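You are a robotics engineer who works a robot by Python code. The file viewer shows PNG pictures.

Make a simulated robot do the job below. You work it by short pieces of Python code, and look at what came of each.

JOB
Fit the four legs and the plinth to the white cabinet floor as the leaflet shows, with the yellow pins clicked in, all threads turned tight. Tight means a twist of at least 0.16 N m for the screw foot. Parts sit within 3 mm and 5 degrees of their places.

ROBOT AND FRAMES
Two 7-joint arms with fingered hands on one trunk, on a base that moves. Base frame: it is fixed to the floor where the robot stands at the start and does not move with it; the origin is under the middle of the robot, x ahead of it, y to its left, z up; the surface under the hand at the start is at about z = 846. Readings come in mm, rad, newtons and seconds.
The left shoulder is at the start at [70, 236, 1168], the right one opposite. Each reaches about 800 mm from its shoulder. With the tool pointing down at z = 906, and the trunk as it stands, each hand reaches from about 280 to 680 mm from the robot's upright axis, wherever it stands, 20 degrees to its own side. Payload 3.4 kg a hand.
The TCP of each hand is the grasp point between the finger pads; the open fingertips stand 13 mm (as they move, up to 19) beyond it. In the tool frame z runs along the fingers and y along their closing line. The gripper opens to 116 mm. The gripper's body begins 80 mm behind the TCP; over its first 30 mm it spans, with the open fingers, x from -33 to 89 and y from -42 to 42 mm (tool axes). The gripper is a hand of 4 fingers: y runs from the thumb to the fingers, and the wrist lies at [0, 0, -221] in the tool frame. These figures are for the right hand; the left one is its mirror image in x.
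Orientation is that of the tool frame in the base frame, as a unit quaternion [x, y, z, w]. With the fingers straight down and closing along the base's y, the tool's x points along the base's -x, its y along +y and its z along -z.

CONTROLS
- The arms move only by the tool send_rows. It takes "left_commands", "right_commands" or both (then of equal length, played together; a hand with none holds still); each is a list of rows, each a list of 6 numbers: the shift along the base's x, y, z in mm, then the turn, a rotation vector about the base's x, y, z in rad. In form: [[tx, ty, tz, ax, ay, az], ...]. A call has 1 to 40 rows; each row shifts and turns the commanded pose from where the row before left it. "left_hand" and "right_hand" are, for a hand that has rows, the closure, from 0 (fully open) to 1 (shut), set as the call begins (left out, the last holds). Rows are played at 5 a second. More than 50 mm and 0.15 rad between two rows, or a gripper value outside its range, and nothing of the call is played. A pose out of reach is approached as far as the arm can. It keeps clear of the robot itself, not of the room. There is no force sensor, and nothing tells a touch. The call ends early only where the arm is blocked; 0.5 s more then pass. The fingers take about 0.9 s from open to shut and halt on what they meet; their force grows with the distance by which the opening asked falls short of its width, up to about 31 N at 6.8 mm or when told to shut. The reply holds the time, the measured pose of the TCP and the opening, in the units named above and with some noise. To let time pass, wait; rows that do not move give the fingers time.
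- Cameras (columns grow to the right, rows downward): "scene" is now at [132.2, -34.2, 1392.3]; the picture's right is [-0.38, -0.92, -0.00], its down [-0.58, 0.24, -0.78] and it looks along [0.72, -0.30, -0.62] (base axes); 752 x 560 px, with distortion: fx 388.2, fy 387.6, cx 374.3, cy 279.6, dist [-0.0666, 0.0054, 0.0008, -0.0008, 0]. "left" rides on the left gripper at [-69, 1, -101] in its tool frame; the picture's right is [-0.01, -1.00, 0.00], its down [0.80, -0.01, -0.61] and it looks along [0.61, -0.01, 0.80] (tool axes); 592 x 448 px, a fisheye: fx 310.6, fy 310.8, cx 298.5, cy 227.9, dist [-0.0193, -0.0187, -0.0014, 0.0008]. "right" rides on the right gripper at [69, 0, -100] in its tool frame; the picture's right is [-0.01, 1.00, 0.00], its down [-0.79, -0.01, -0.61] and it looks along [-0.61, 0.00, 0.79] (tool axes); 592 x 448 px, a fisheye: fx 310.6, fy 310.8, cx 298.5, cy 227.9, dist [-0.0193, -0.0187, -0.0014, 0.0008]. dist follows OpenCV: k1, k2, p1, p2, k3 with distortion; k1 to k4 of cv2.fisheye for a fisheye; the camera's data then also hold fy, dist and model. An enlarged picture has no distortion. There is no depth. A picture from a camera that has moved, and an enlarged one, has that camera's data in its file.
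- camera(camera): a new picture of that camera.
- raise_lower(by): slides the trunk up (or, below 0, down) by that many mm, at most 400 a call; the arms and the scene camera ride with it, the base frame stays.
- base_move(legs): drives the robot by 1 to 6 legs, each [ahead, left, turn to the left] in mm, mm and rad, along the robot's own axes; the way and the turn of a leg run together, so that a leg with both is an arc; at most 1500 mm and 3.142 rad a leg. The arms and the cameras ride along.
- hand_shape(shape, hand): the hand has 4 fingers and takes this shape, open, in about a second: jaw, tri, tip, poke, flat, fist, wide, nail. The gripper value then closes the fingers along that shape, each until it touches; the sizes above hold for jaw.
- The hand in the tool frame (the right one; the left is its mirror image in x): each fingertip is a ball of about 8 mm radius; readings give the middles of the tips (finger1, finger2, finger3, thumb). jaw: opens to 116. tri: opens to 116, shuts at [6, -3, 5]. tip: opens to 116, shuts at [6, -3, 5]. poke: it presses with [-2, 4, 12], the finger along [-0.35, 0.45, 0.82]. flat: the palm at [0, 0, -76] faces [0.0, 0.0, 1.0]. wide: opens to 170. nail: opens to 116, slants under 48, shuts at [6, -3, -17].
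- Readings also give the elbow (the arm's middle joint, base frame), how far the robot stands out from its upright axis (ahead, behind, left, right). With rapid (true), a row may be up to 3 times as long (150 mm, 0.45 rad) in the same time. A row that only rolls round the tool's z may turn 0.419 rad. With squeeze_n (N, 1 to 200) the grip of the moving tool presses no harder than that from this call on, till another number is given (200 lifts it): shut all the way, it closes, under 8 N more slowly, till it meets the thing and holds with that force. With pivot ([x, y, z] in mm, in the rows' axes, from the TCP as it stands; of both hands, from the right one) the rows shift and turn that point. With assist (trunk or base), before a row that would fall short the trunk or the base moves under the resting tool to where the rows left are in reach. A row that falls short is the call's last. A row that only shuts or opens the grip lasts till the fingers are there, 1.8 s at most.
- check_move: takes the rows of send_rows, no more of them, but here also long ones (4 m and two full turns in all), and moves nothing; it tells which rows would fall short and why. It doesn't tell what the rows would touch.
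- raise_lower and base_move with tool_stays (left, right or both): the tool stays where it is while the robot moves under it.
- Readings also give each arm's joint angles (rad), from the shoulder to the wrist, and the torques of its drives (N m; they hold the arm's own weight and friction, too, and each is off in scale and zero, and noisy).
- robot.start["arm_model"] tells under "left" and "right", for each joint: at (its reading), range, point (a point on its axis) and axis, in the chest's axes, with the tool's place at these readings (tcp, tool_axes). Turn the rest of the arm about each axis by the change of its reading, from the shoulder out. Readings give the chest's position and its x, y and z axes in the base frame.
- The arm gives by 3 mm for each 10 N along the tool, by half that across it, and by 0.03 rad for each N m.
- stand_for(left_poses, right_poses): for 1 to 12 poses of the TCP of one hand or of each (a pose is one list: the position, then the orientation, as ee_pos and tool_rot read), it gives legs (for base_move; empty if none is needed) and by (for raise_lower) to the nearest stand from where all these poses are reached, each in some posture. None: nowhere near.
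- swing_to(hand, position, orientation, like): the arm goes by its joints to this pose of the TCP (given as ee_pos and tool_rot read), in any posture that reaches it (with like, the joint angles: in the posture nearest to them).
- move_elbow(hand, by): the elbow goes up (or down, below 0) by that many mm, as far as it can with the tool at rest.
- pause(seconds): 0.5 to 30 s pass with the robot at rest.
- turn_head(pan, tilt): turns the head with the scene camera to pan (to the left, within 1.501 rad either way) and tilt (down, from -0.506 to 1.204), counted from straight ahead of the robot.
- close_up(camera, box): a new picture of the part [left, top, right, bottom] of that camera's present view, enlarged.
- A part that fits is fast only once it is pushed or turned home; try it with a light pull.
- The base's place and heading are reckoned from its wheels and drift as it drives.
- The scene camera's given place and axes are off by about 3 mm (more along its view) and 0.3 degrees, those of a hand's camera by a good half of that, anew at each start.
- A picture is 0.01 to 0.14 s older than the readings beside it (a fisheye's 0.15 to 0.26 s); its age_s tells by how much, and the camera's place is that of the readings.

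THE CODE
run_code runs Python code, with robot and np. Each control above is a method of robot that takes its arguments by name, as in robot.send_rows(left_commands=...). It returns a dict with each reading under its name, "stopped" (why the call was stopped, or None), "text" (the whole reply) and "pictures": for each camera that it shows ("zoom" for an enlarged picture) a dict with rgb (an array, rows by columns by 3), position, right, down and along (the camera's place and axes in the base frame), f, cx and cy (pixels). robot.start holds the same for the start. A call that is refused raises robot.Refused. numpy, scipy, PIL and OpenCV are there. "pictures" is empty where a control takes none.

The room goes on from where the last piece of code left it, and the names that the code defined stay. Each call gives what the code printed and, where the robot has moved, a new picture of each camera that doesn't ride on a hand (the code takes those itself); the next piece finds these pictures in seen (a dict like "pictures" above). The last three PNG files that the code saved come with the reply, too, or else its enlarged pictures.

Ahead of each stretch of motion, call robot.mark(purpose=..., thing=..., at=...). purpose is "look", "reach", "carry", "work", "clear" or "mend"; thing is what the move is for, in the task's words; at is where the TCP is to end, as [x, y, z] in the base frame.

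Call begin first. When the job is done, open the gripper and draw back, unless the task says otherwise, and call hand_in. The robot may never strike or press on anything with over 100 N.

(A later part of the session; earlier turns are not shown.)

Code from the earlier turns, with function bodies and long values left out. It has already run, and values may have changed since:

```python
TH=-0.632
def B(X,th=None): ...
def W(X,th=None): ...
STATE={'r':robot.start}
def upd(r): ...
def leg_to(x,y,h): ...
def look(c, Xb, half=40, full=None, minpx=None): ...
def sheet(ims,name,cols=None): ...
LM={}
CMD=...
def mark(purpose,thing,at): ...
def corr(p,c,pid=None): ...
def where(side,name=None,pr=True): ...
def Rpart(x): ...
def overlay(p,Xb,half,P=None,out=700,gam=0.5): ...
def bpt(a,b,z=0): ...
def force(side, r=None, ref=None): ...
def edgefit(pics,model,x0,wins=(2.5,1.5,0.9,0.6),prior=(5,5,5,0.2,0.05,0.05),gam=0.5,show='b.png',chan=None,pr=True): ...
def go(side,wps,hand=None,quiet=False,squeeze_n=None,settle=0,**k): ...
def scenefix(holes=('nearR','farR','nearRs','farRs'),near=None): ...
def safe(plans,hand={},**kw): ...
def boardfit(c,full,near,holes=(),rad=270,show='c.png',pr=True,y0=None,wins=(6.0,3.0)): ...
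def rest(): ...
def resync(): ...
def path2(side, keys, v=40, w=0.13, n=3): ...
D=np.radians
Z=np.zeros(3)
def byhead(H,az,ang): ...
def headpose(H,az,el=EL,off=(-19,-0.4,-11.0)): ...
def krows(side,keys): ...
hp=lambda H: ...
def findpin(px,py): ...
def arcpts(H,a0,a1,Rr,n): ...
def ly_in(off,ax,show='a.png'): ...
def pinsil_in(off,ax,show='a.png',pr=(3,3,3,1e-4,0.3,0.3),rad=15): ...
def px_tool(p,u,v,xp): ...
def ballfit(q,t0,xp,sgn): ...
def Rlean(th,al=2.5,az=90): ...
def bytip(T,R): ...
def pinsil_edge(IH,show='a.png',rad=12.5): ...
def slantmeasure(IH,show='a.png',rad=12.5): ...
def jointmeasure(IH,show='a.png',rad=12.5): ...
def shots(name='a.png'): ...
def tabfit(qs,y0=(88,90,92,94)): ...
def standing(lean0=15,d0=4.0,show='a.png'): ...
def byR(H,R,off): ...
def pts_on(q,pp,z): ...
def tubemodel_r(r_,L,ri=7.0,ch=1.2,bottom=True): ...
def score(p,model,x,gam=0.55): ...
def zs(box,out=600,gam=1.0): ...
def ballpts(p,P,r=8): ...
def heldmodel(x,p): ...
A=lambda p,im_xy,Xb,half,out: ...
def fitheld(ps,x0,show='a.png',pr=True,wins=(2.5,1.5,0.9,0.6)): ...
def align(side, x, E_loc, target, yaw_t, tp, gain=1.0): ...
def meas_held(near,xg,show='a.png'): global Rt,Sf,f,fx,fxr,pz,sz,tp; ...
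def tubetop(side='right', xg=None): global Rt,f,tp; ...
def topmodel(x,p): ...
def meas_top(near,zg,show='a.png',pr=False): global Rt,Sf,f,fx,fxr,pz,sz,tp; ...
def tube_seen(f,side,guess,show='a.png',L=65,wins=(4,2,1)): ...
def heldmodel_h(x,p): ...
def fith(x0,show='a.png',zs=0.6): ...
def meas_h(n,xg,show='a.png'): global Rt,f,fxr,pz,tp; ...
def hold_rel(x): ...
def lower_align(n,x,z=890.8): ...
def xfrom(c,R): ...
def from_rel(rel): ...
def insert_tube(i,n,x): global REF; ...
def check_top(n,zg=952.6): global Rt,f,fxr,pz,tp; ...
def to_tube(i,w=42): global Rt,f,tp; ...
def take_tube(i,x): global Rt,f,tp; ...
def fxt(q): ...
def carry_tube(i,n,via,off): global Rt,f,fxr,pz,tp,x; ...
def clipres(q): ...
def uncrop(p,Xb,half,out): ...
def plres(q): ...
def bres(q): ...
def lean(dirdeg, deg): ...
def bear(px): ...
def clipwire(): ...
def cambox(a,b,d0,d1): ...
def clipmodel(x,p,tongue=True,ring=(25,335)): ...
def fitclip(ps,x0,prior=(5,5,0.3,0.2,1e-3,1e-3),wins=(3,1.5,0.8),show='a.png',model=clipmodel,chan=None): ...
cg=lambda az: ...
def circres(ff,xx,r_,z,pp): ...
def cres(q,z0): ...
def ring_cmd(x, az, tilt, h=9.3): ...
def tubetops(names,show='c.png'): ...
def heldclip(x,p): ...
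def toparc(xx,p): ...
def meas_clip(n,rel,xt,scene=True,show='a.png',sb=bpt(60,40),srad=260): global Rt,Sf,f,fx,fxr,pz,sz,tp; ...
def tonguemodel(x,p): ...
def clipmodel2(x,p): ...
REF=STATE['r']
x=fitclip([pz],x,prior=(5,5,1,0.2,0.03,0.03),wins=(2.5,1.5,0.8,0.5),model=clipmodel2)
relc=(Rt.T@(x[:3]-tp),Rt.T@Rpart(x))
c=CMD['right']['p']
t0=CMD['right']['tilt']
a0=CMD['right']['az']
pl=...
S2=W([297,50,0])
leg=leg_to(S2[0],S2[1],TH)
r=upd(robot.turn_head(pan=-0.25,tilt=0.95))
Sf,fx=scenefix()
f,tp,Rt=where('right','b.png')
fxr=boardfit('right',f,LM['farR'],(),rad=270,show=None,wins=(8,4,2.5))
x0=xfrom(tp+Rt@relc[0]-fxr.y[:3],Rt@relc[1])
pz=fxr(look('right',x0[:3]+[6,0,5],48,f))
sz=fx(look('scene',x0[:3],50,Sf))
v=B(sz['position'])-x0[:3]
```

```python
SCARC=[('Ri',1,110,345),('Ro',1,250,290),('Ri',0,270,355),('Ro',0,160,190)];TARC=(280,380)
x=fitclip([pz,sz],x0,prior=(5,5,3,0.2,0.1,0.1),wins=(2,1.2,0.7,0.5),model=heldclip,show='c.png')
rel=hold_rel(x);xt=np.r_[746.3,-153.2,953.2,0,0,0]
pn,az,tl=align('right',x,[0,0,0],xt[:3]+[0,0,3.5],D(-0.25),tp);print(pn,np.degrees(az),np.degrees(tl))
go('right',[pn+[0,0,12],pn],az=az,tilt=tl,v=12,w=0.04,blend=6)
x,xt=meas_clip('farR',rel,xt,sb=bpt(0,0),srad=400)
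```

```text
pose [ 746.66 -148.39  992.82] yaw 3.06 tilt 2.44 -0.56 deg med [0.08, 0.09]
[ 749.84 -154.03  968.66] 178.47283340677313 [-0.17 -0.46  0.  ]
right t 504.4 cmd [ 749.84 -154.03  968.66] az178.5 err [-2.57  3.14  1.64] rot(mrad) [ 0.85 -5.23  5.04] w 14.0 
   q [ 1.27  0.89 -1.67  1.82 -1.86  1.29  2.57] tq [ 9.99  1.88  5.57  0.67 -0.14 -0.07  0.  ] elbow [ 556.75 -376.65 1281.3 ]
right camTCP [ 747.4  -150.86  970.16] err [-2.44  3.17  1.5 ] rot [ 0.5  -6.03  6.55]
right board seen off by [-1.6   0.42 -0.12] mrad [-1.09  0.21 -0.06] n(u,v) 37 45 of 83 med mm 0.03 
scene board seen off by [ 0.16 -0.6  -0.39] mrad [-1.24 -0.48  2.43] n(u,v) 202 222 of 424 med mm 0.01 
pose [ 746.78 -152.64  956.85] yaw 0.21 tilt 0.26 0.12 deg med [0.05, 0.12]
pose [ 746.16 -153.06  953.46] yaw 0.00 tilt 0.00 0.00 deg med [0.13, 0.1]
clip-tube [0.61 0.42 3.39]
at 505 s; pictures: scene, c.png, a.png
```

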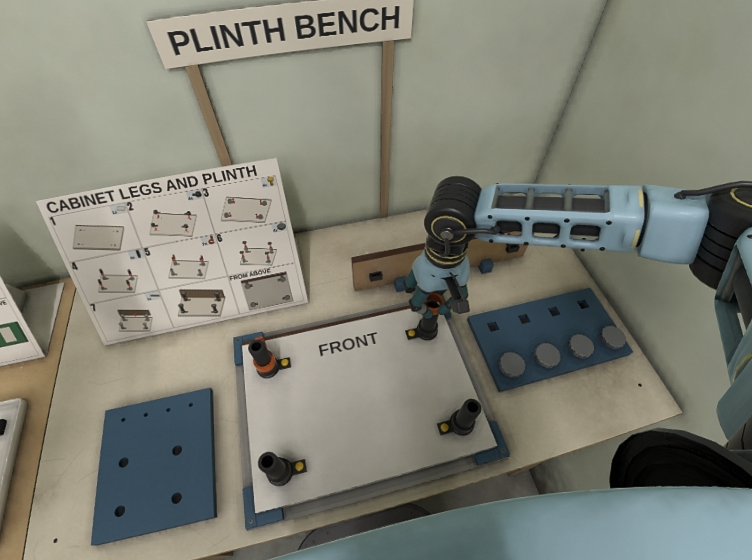

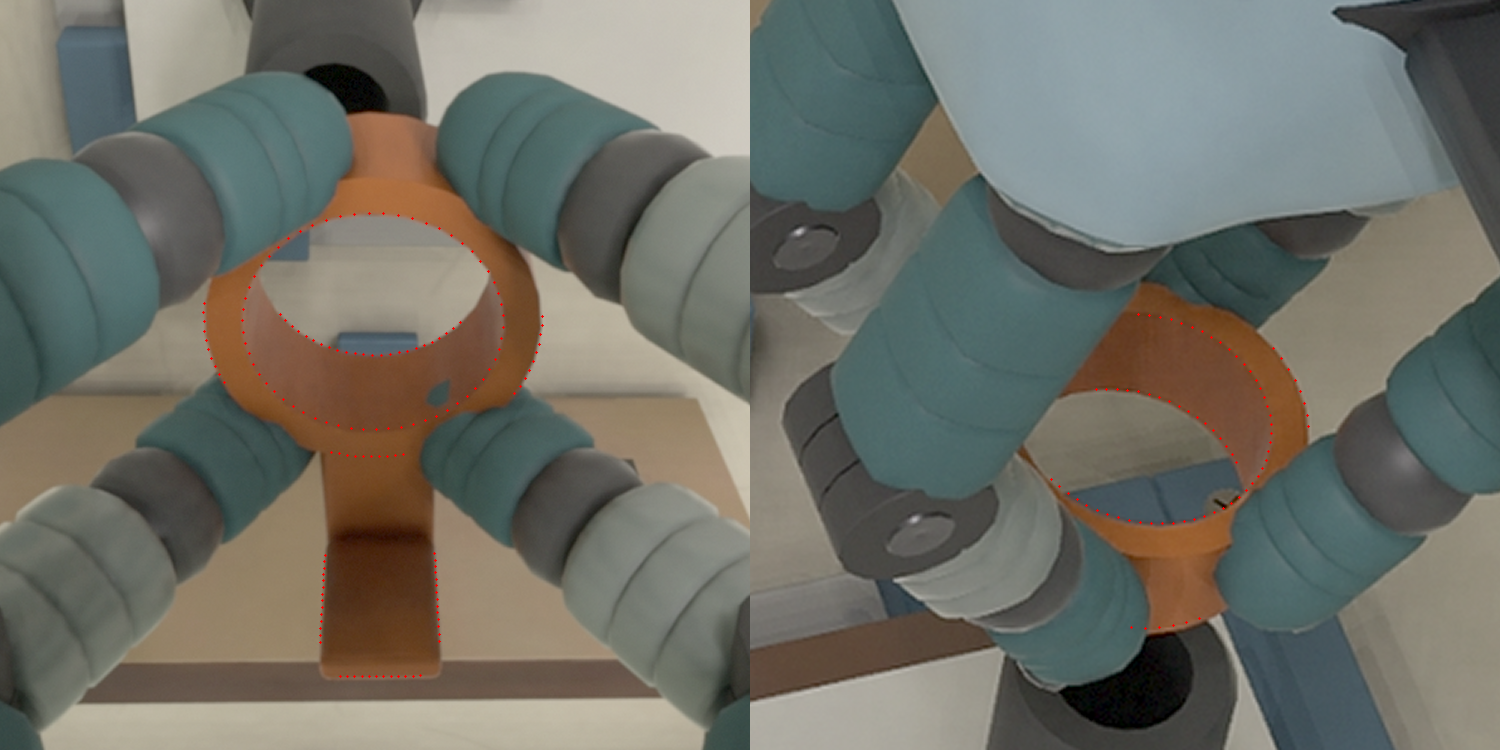

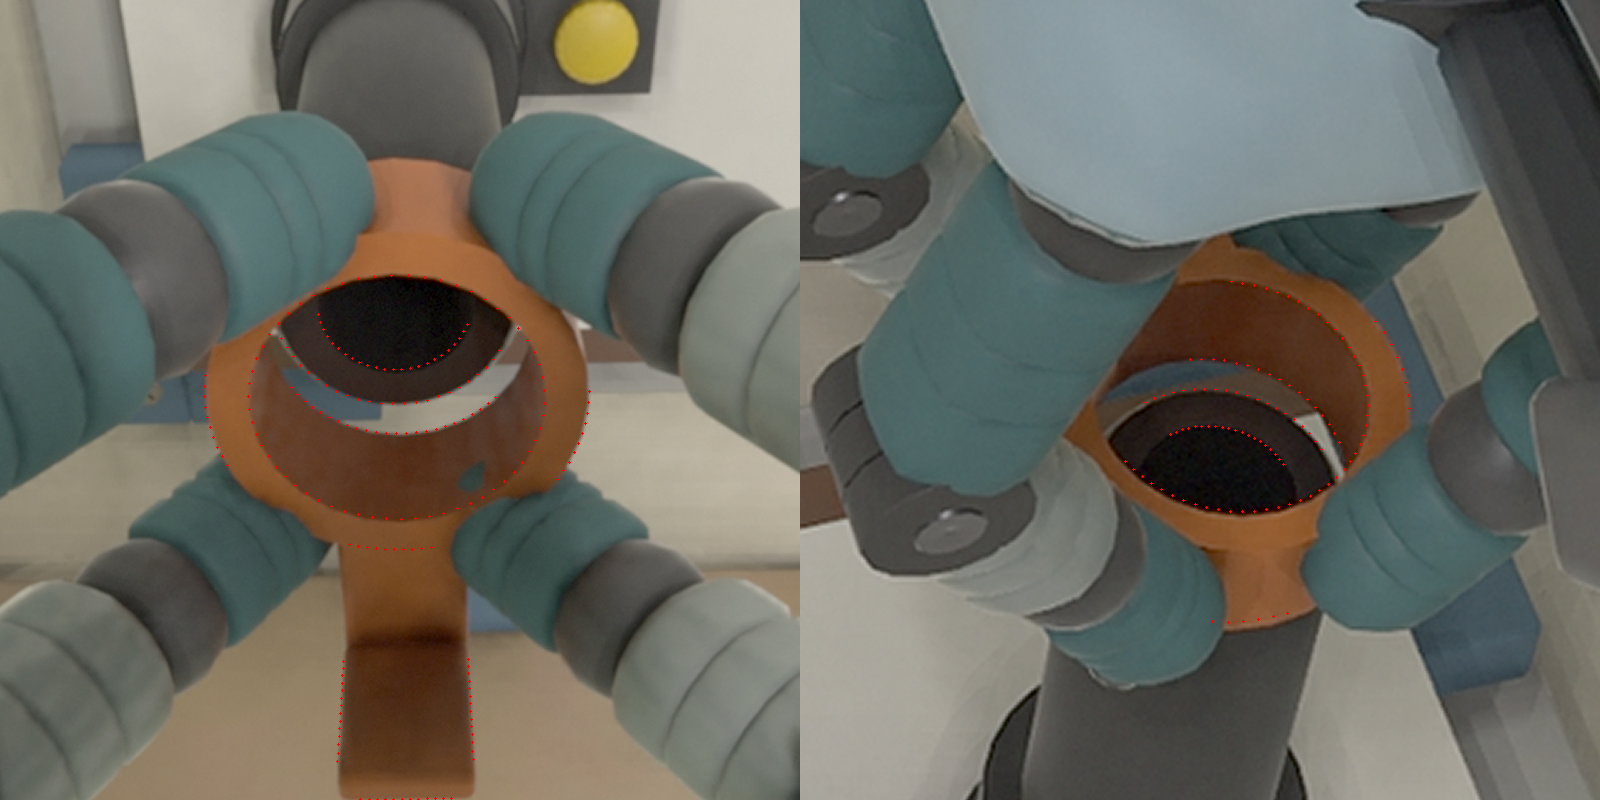

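```python
REF=STATE['r'];rel=hold_rel(x);mark('work','second orange clip',[*LM['farR'][:2],902])
c=CMD['right']['p']+[-0.6,-0.5,0]
r=go('right',[c+[0,0,-1],c+[0,0,-11]],v=3,ease=False,blend=0.5);F=force('right',None,REF);print(F)
x,xt=meas_clip('farR',rel,xt,sb=bpt(0,0),srad=400,show='c.png')
if F[2]<4 and x[2]-xt[2]<-5:
    rel=hold_rel(x);c=CMD['right']['p'];d=np.r_[LM['farR'][:2]+[0,0.3]-x[:2],0];drop=x[2]-(xt[2]-65);e=c+d+[0,0,-drop+4];print(d,drop)
    r=go('right',[c+d*0.6+[0,0,-12],e],az=CMD['right']['az']+(D(0.1)-x[3])*0.7,v=10,blend=4);F=force('right',None,REF);print(F,r['right_fingertips'])
    if F[2]<4: r=go('right',[e+[0,0,-6]],v=3,ease=False,settle=1);print(force('right',None,REF),r['right_fingertips'])
    f,tp,Rt=where('right','b.png');fxr=boardfit('right',f,LM['farR'],(),rad=270,show=None,wins=(8,4,2.5));pz=fxr(look('right',tp+[6,0,-8],48,f));x=from_rel(rel);print(x[:3],np.degrees(x[3:]))
    Sf,fx=scenefix();sz=fx(look('scene',x[:3],50,Sf))
    sheet([overlay(p,x[:3]+[6,0,15],48,np.r_[clipwire()[0]@Rpart(x).T+x[:3]],out=800,gam=0.6) for p in (pz,sz)],'a.png')
```

```text
right t 506.2 cmd [ 749.24 -154.53  957.66] az178.5 err [-2.78  2.55  5.34] rot(mrad) [ 0.85 -5.23  5.04] w 14.4 
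   q [ 1.26  0.89 -1.67  1.8  -1.86  1.28  2.56] tq [ 6.1   2.42  2.17 -0.04 -0.4   0.08  0.02] elbow [ 558.12 -375.14 1275.5 ]
[-1.02  0.89 12.23]
right camTCP [ 747.07 -151.04  962.8 ] err [-2.17  3.49  5.14] rot [ 1.3  -5.19  5.58]
right board seen off by [-1.4   0.47 -0.12] mrad [-1.5  -0.5  -0.38] n(u,v) 36 45 of 81 med mm 0.02 
scene board seen off by [ 0.1  -0.65 -0.37] mrad [-1.36 -0.39  2.6 ] n(u,v) 195 220 of 415 med mm 0.01 
pose [ 746.38 -153.57  949.86] yaw 2.15 tilt -0.85 2.61 deg med [0.09, 0.2]
pose [ 744.62 -153.63  953.51] yaw 0.00 tilt 0.00 0.00 deg med [0.06, 0.1]
clip-tube [ 1.77  0.06 -3.65]
at 507 s; pictures: scene, c.png
```

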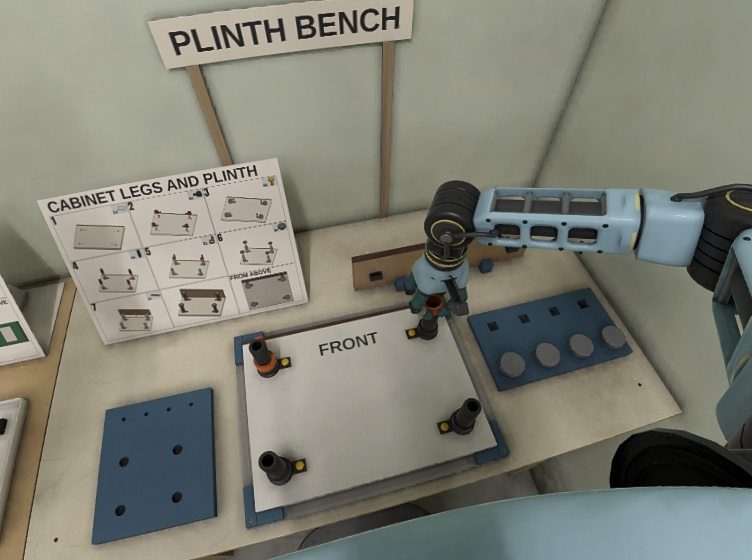

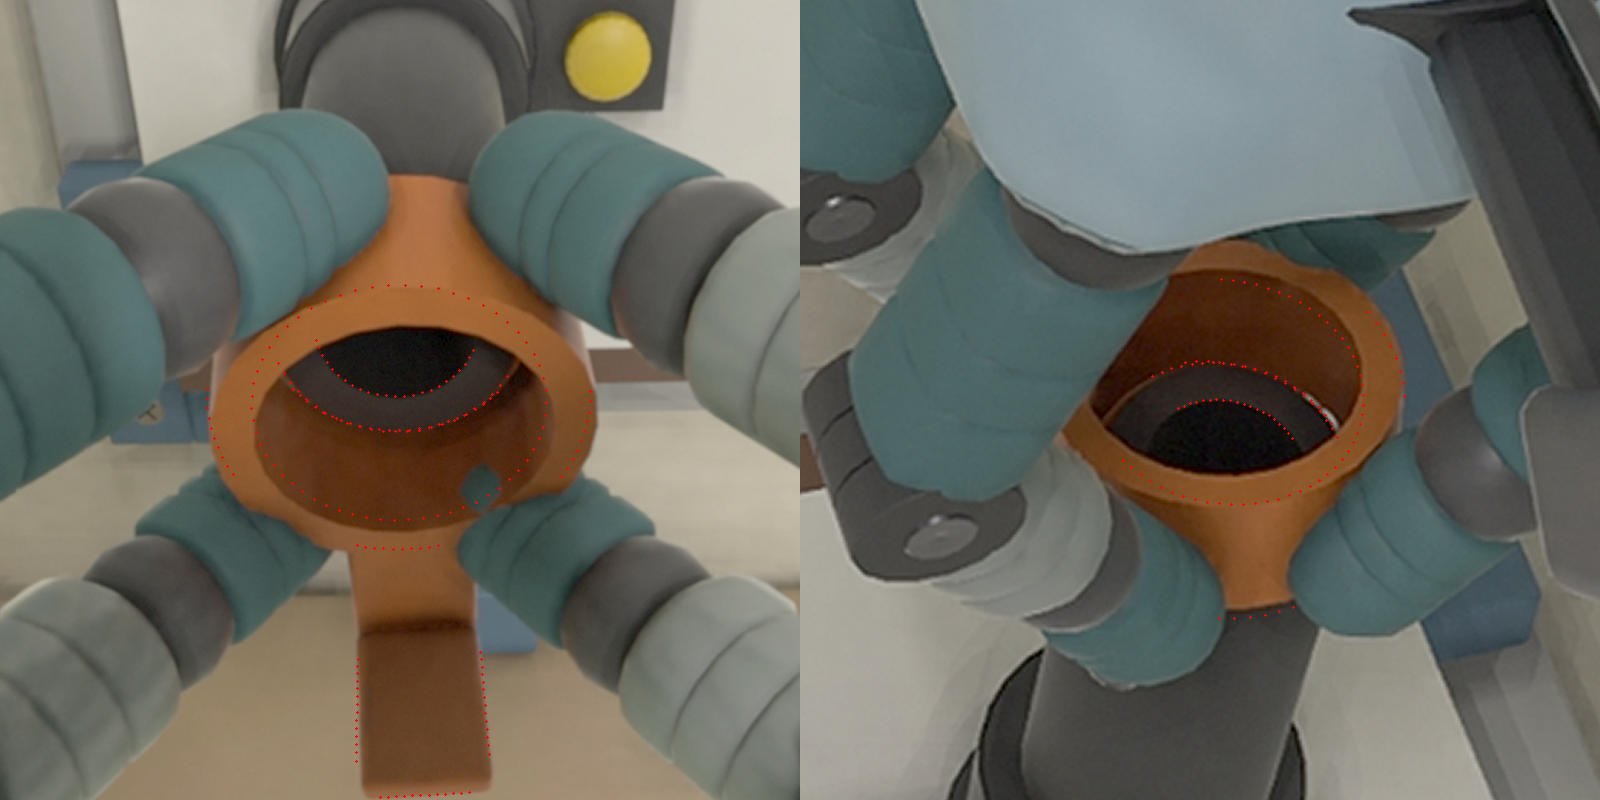

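```python
x0=x.copy();x0[:3]=[745.6,-153.3,952.6];x0[5]=D(9);x0[3]=D(2.5)
x=fitclip([pz,sz],x0,prior=(5,5,3,0.2,0.2,0.2),wins=(2.5,1.5,0.9,0.5),model=heldclip);print(STATE['r']['right_fingertips'],xt[:3])
```

```text
pose [ 745.44 -153.55  952.75] yaw 1.07 tilt -2.33 10.45 deg med [0.07, 0.07]
[[18.5, 12.6, 3.4], [-19.4, 10.0, 2.9], [-18.4, -15.6, 3.9], [18.7, -10.8, 2.0]] [ 744.62 -153.63  953.51]
at 507 s; pictures: a.png
```

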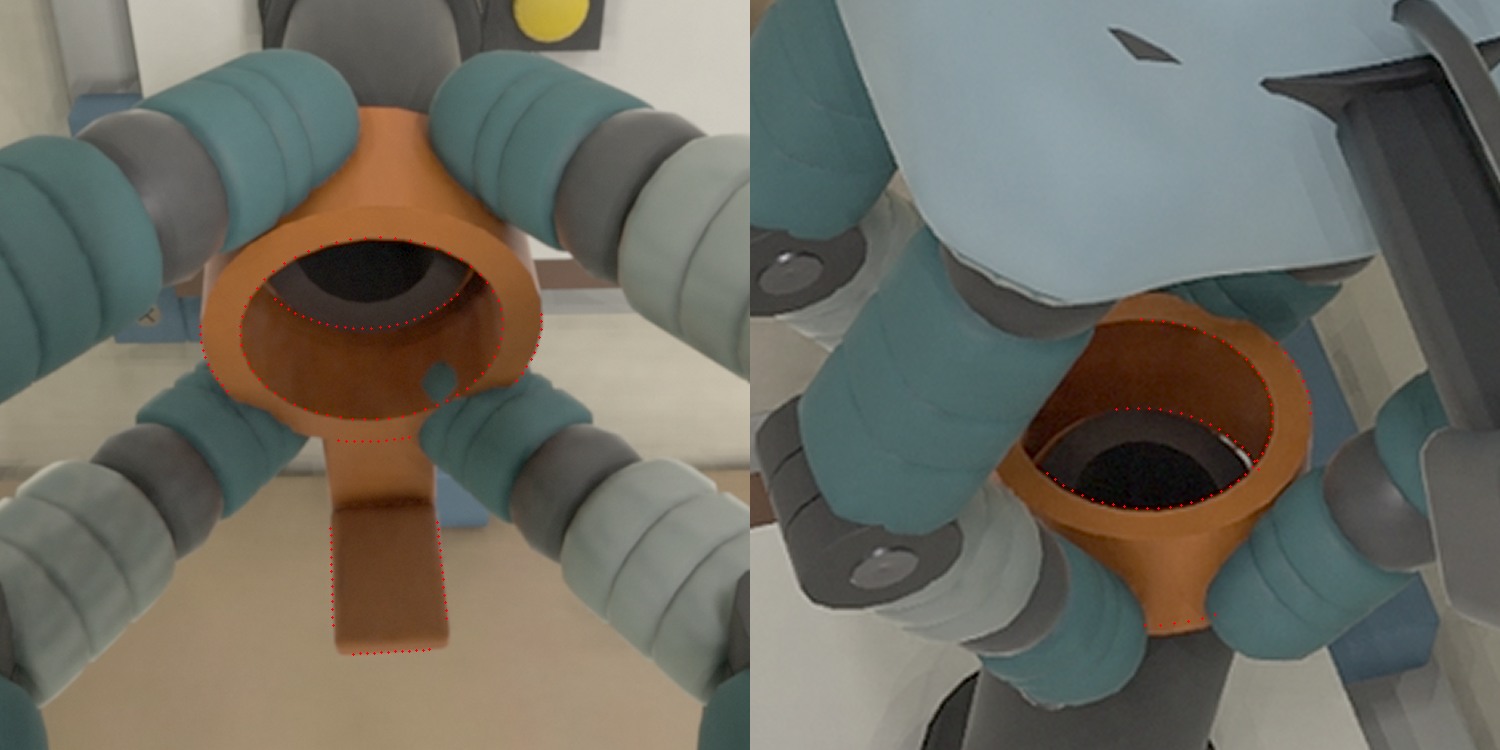

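```python
mark('mend','second orange clip',CMD['right']['p']+[0,0,10])
rel=hold_rel(x)
tp_free=tp.copy();tp_free[2]=CMD['right']['p'][2]+1.5;xf=x.copy();xf[2]+=tp_free[2]-tp[2]
pn,az,tl=align('right',xf,[0,0,0],[745.4,-153.3,956.6],D(-0.25),tp_free);print(pn,np.degrees(az),np.degrees(tl))
c=CMD['right']
pl=path2('right',[(c['p']+[0,0,8],c['az'],c['tilt']),(pn,az,tl)],v=5,w=0.05);safe({'right':pl})
x,xt=meas_clip('farR',rel,np.r_[745.6,-153.2,953.4,0,0,0],sb=bpt(0,0),srad=400)
```

```text
[ 747.39 -154.69  965.37] 177.13057693505365 [  1.91 -10.96   0.  ]
right t 509.3 cmd [ 747.39 -154.69  965.37] az177.1 err [-2.23  2.63  0.73] rot(mrad) [-3.22 -0.54  1.39] w 14.0 
   q [ 1.22  1.   -1.68  1.98 -2.08  1.17  2.72] tq [ 8.79  2.12  5.64  1.13 -0.2  -0.13 -0.03] elbow [ 529.97 -397.12 1279.1 ]
right camTCP [ 745.83 -152.24  965.96] err [-1.56  2.45  0.59] rot [-3.72 -0.77  3.21]
right board seen off by [-0.34  0.49 -0.01] mrad [-0.24 -0.18 -0.11] n(u,v) 59 38 of 99 med mm 0.03 
scene board seen off by [ 0.23 -0.62 -0.39] mrad [-1.07 -0.22  2.54] n(u,v) 193 217 of 410 med mm 0.01 
pose [ 744.45 -154.2   954.92] yaw -0.00 tilt 0.55 -1.87 deg med [0.05, 0.18]
pose [ 745.3  -153.28  954.13] yaw -0.00 tilt 0.00 0.00 deg med [0.16, 0.34]
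clip-tube [-0.85 -0.91  0.79]
at 510 s; pictures: scene, a.png
```

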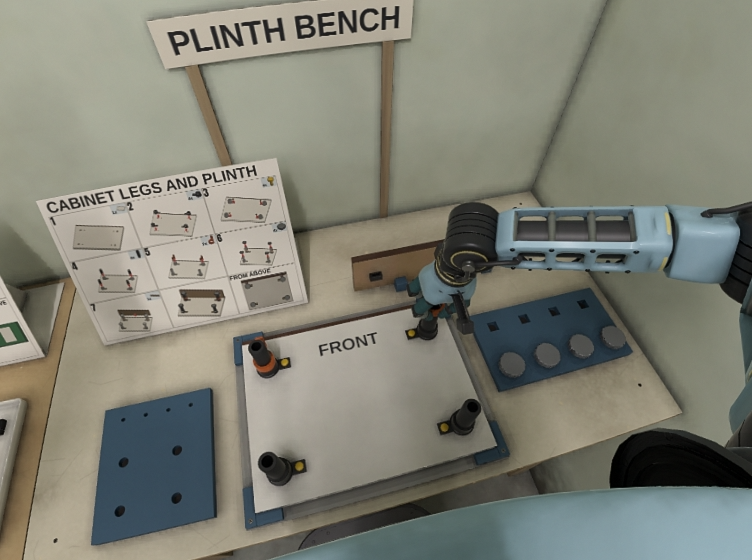

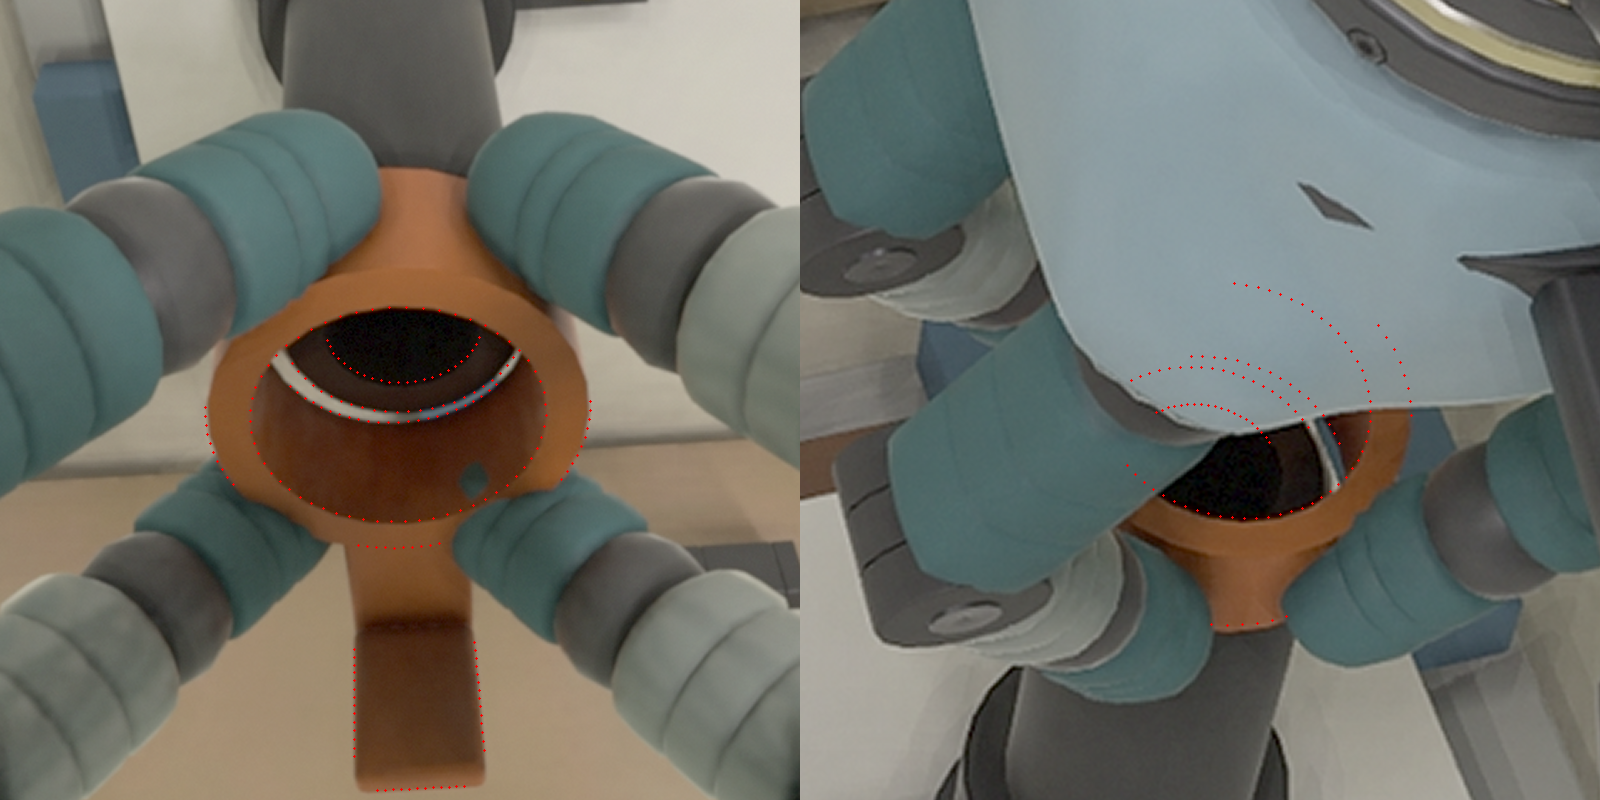

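```python
SCARC=[('Ri',1,140,275),('Ro',1,245,272),('Ri',0,255,290),('Ro',0,160,190)];TARC=(255,300)
def refit(x,xt):
    ps=[pz,sz]
    x=fitclip(ps,x,prior=(5,5,3,0.2,0.05,0.05),wins=(1.5,0.9,0.6,0.5),model=heldclip,show=None)
    xt=edgefit(ps,toparc,xt,prior=(3,3,2,1e-4,1e-4,1e-4),wins=(1.5,0.9,0.6),show=None,gam=0.5)
    sheet([overlay(p,x[:3]+[0,0,5],25,np.r_[heldclip(x,p)[0]@Rpart(x).T+x[:3],toparc(xt,p)[0]+xt[:3]],out=850,gam=0.55) for p in ps],'a.png');print('clip-tube',x[:3]-xt[:3]);return x,xt
x,xt=refit(x,np.r_[745.9,-153.2,953.4,0,0,0])
```

```text
pose [ 744.55 -154.17  954.84] yaw 0.09 tilt 0.73 -1.96 deg med [0.06, 0.15]
pose [ 745.93 -153.48  953.56] yaw 0.00 tilt 0.00 0.00 deg med [0.16, 0.14]
clip-tube [-1.37 -0.69  1.28]
at 510 s; pictures: a.png
```

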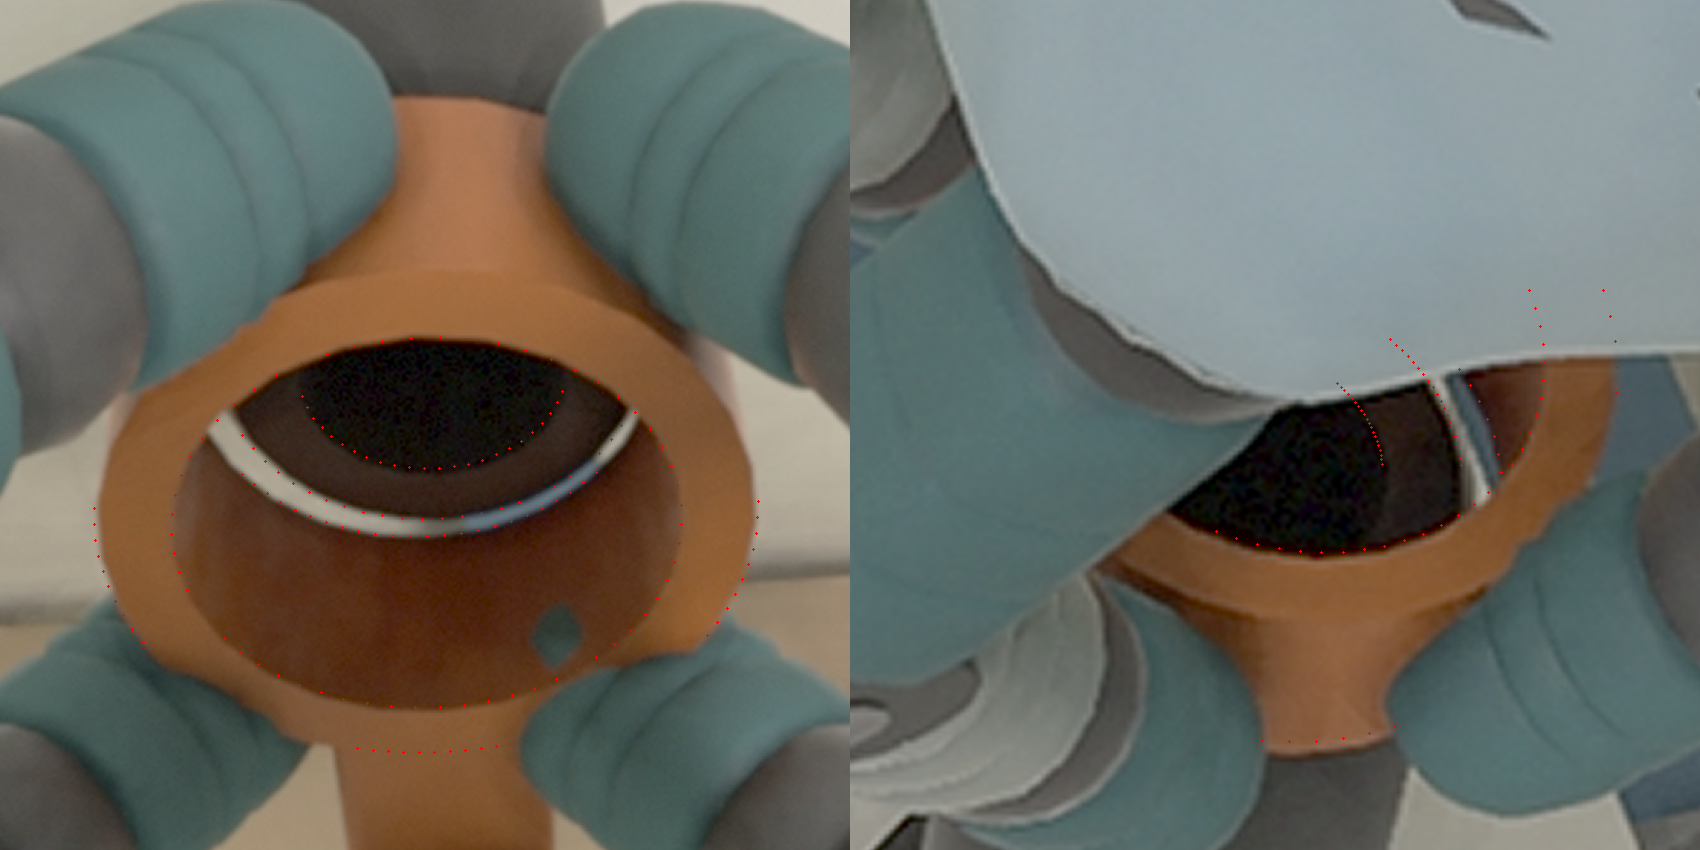

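```python
rel=hold_rel(x);pn,az,tl=align('right',x,[0,0,0],xt[:3]+[-0.1,0,1.3],D(-0.1),tp);print(pn,np.degrees(az),np.degrees(tl))
go('right',[pn],az=az,tilt=tl,v=6,w=0.04,n=2,ease=False)
x,xt=meas_clip('farR',rel,xt,sb=bpt(0,0),srad=400);x,xt=refit(x,xt)
```

```text
[ 749.05 -153.86  965.32] 176.97418648800107 [ 1.15 -9.    0.  ]
right t 510.5 cmd [ 749.05 -153.86  965.32] az177.0 err [-2.82  0.35 -0.42] rot(mrad) [-2.84 -0.58  5.55] w 14.0 
   q [ 1.23  0.97 -1.68  1.95 -2.04  1.2   2.7 ] tq [10.07  1.63  5.61  0.77 -0.13 -0.04 -0.04] elbow [ 537.86 -390.47 1279.3 ]
right camTCP [ 746.67 -151.01  966.19] err [-2.38  2.85  0.88] rot [-3.9  -1.34  5.34]
right board seen off by [-1.14  1.13 -0.11] mrad [-1.73 -0.24 -0.34] n(u,v) 58 39 of 97 med mm 0.03 
scene board seen off by [ 0.14 -0.68 -0.41] mrad [-1.14 -0.14  2.59] n(u,v) 204 220 of 424 med mm 0.01 
pose [ 745.91 -153.67  955.18] yaw 0.01 tilt -0.00 -0.15 deg med [0.06, 0.19]
pose [ 746.17 -153.4   953.53] yaw 0.00 tilt 0.00 0.00 deg med [0.15, 0.11]
clip-tube [-0.27 -0.28  1.65]
pose [ 745.89 -153.66  955.2 ] yaw 0.01 tilt 0.01 -0.14 deg med [0.05, 0.2]
pose [ 746.19 -153.42  953.51] yaw 0.00 tilt 0.00 0.00 deg med [0.15, 0.1]
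clip-tube [-0.3  -0.25  1.69]
at 511 s; pictures: scene, a.png
```

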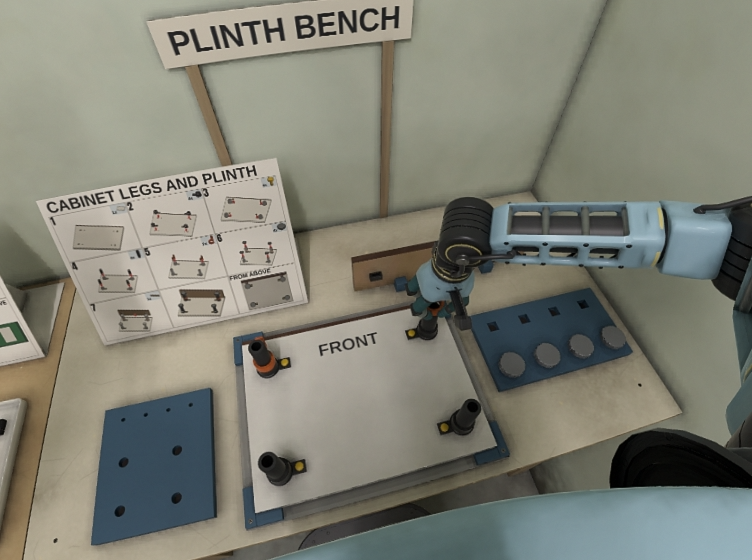

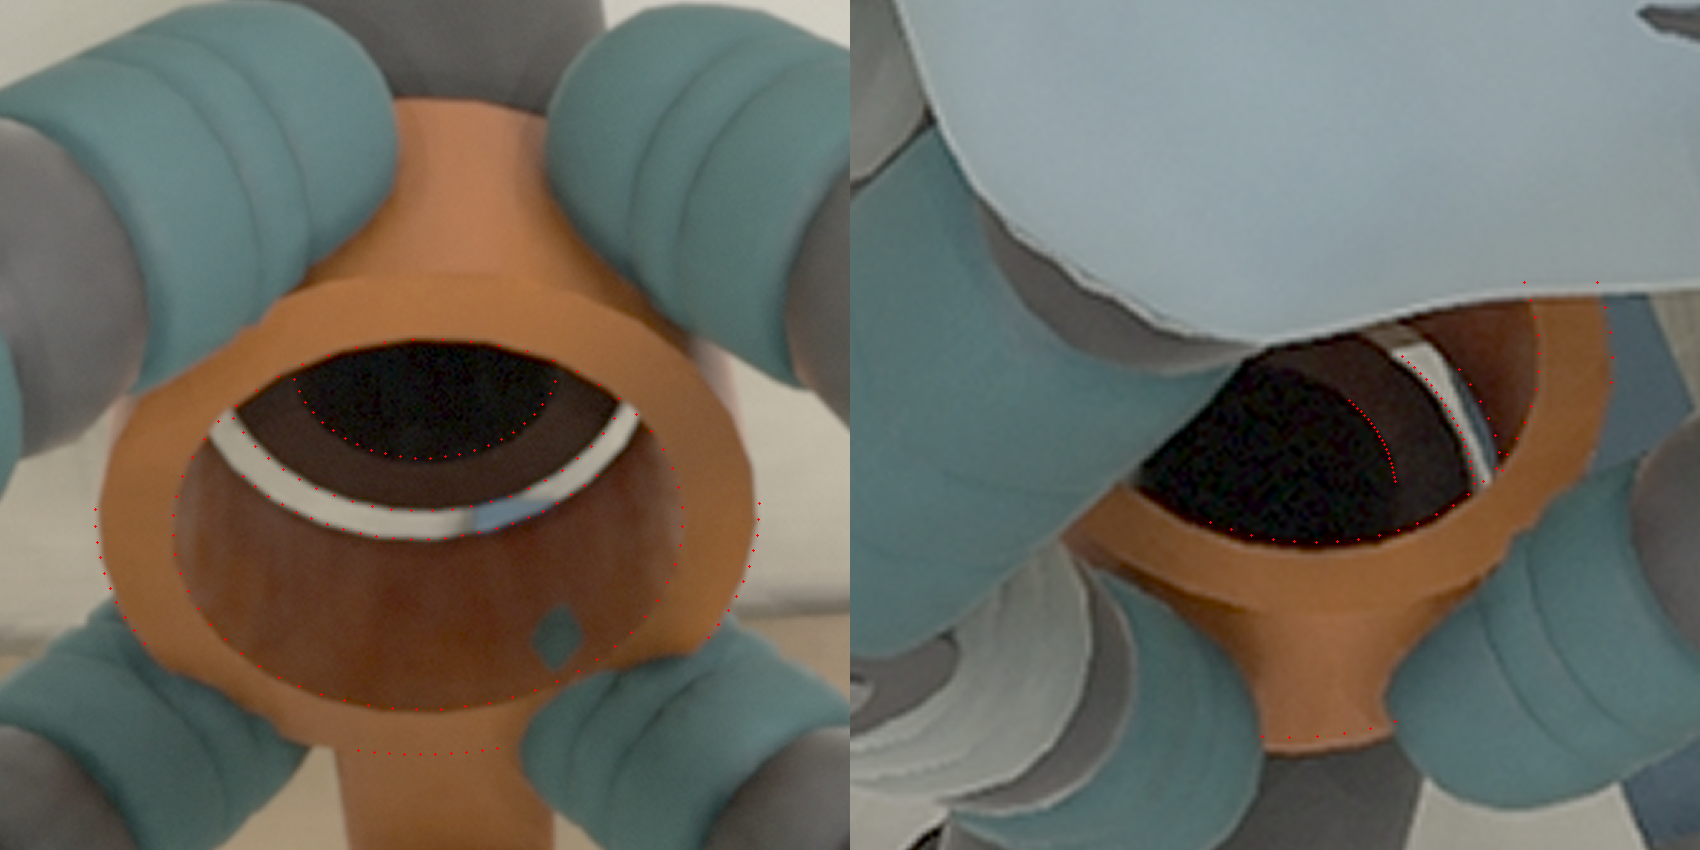

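```python
REF=STATE['r'];rel=hold_rel(x);mark('work','second orange clip',[*LM['farR'][:2],900])
r=go('right',[CMD['right']['p']+[-0.1,0.1,-4]],v=1.5,ease=False);print(force('right',None,REF))
x,xt=meas_clip('farR',rel,xt,sb=bpt(0,0),srad=400);x,xt=refit(x,xt);print(force('right',None,REF))
```

```text
right t 512.0 cmd [ 748.95 -153.76  961.32] az177.0 err [-1.66  0.65 -0.02] rot(mrad) [-3.41  1.33  5.53] w 14.0 
   q [ 1.22  0.97 -1.68  1.94 -2.05  1.19  2.7 ] tq [ 8.9   1.96  5.52  1.11 -0.24 -0.11  0.05] elbow [ 537.6  -391.29 1278.7 ]
[-0.35  0.09  0.8 ]
right camTCP [ 746.76 -151.64  960.32] err [-2.19  2.12 -0.99] rot [-4.41 -1.63  5.38]
right board seen off by [-2.06  1.03 -0.21] mrad [-1.95 -1.11 -0.62] n(u,v) 57 40 of 97 med mm 0.03 
scene board seen off by [ 0.2  -0.67 -0.42] mrad [-1.13  0.    2.44] n(u,v) 201 222 of 423 med mm 0.01 
pose [ 747.27 -154.36  949.29] yaw 0.05 tilt -0.14 -0.76 deg med [0.05, 0.18]
pose [ 746.87 -153.73  952.9 ] yaw 0.00 tilt 0.00 0.00 deg med [0.08, 0.12]
clip-tube [ 0.4  -0.63 -3.62]
pose [ 747.28 -154.36  949.28] yaw 0.05 tilt -0.15 -0.81 deg med [0.06, 0.14]
pose [ 746.94 -153.76  952.86] yaw -0.00 tilt 0.00 0.00 deg med [0.07, 0.11]
clip-tube [ 0.34 -0.6  -3.58]
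[ 0.14  0.2  -0.39]
at 513 s; pictures: scene, a.png
```

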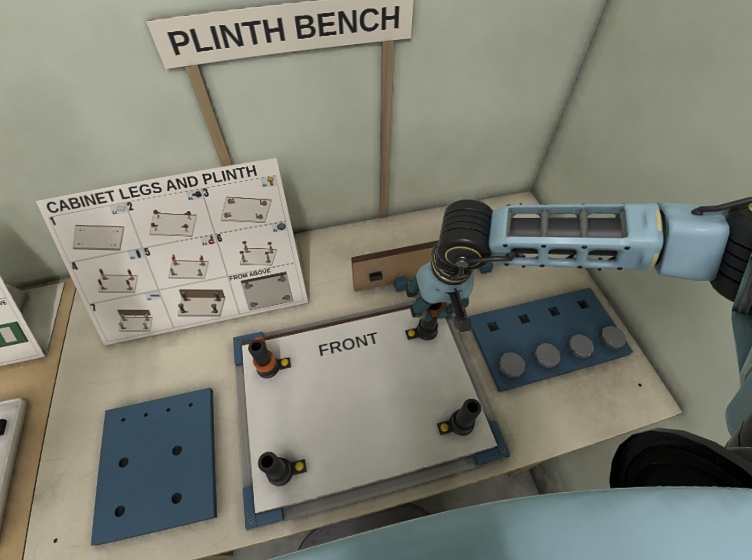

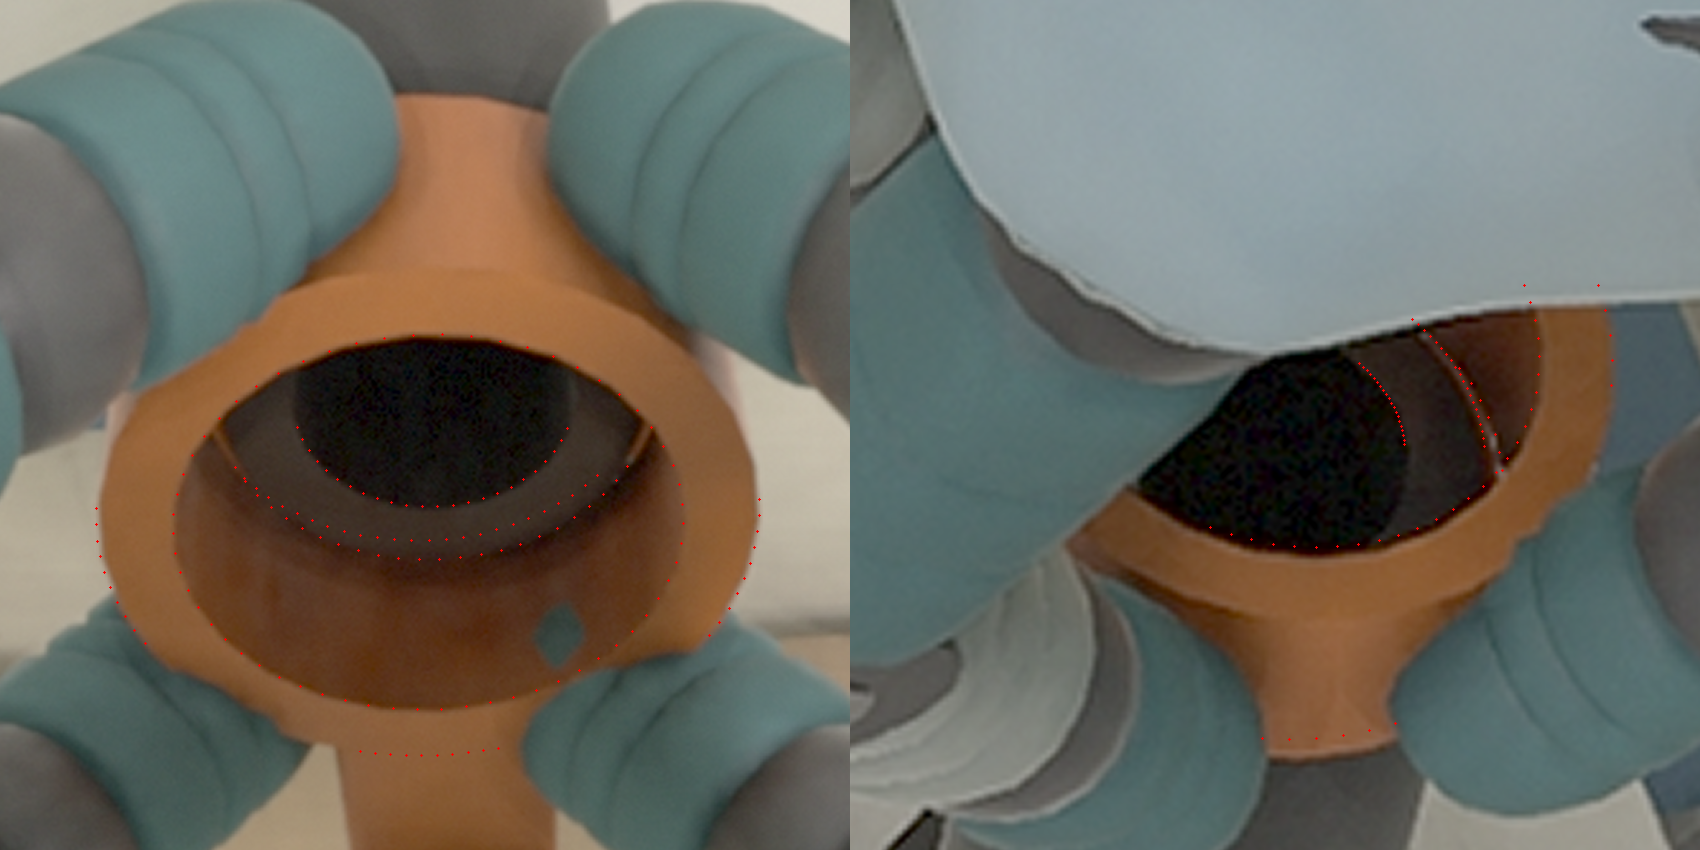

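```python
rel=hold_rel(x);c=CMD['right']['p'];d=np.array([-1.3,1.5,0]);drop=x[2]-887.9;e=c+d+[0,0,-drop+5]
r=go('right',[c+d*0.7+[0,0,-14]],v=4,ease=False);F=force('right',None,REF);print(F,r['right_fingertips'])
if F[2]<5:
    r=go('right',[e],v=10);F=force('right',None,REF);print(F,r['right_fingertips'])
    if F[2]<5: r=go('right',[e+[0,0,-6]],v=3,ease=False,settle=1);print(force('right',None,REF),r['right_fingertips'])
rest();f,tp,Rt=where('right','b.png');fxr=boardfit('right',f,LM['farR'],(),rad=270,show=None,wins=(8,4,2.5));pz=fxr(look('right',tp+[6,0,-8],48,f));x=from_rel(rel);print(x[:3],np.degrees(x[3:]))
Sf,fx=scenefix();sz=fx(look('scene',x[:3],50,Sf))
sheet([overlay(p,x[:3]+[6,0,15],48,np.r_[clipwire()[0]@Rpart(x).T+x[:3]],out=800,gam=0.6) for p in (pz,sz)],'a.png')
```

```text
right t 513.7 cmd [ 748.04 -152.71  947.32] az177.0 err [-2.1   0.6   0.08] rot(mrad) [-3.41  1.33  5.53] w 13.9 
   q [ 1.2   0.95 -1.69  1.91 -2.07  1.16  2.7 ] tq [ 9.07  1.65  5.38  1.35 -0.23 -0.13  0.03] elbow [ 537.46 -387.55 1271.  ]
[-0.21 -0.14  0.71] [[18.3, 13.2, 4.3], [-19.4, 10.0, 2.9], [-18.4, -15.6, 3.9], [18.7, -10.1, 3.1]]
right t 515.7 cmd [ 747.65 -152.26  904.94] az177.0 err [-0.13  1.05  0.56] rot(mrad) [-3.41  1.33  5.53] w 13.9 
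   q [ 1.14  0.89 -1.74  1.81 -2.13  1.07  2.71] tq [ 9.22  2.44  5.25  1.38 -0.16 -0.11  0.02] elbow [ 545.15 -377.57 1255.2 ]
[0.17 0.11 0.34] [[18.3, 13.2, 4.3], [-19.4, 10.0, 2.9], [-18.4, -15.6, 3.9], [18.7, -10.1, 3.1]]
right t 516.5 cmd [ 747.65 -152.26  898.94] az177.0 err [-0.74  0.36  3.96] rot(mrad) [-5.32  0.76  5.37] w 14.5 
   q [ 1.13  0.88 -1.74  1.8  -2.13  1.07  2.71] tq [ 6.87  0.64  3.32  0.88  0.22 -0.38  0.01] elbow [ 548.39 -374.21 1253.6 ]
[-0.25 -2.03  8.13] [[18.3, 13.2, 4.3], [-19.4, 10.0, 2.9], [-18.4, -15.6, 3.9], [18.8, -9.9, 2.5]]
right camTCP [ 747.12 -150.45  902.54] err [-0.52  1.81  3.6 ] rot [-7.87  0.84  4.8 ]
right board seen off by [-0.94  0.49 -0.14] mrad [-1.1   0.68 -0.  ] n(u,v) 49 8 of 57 med mm 0.03 
[ 746.46 -152.56  891.43] [-0.03 -0.43 -0.68]
scene board seen off by [ 0.18 -0.59 -0.5 ] mrad [-1.06  0.6   2.7 ] n(u,v) 189 183 of 372 med mm 0.01
at 517 s; pictures: scene, b.png, a.png
```

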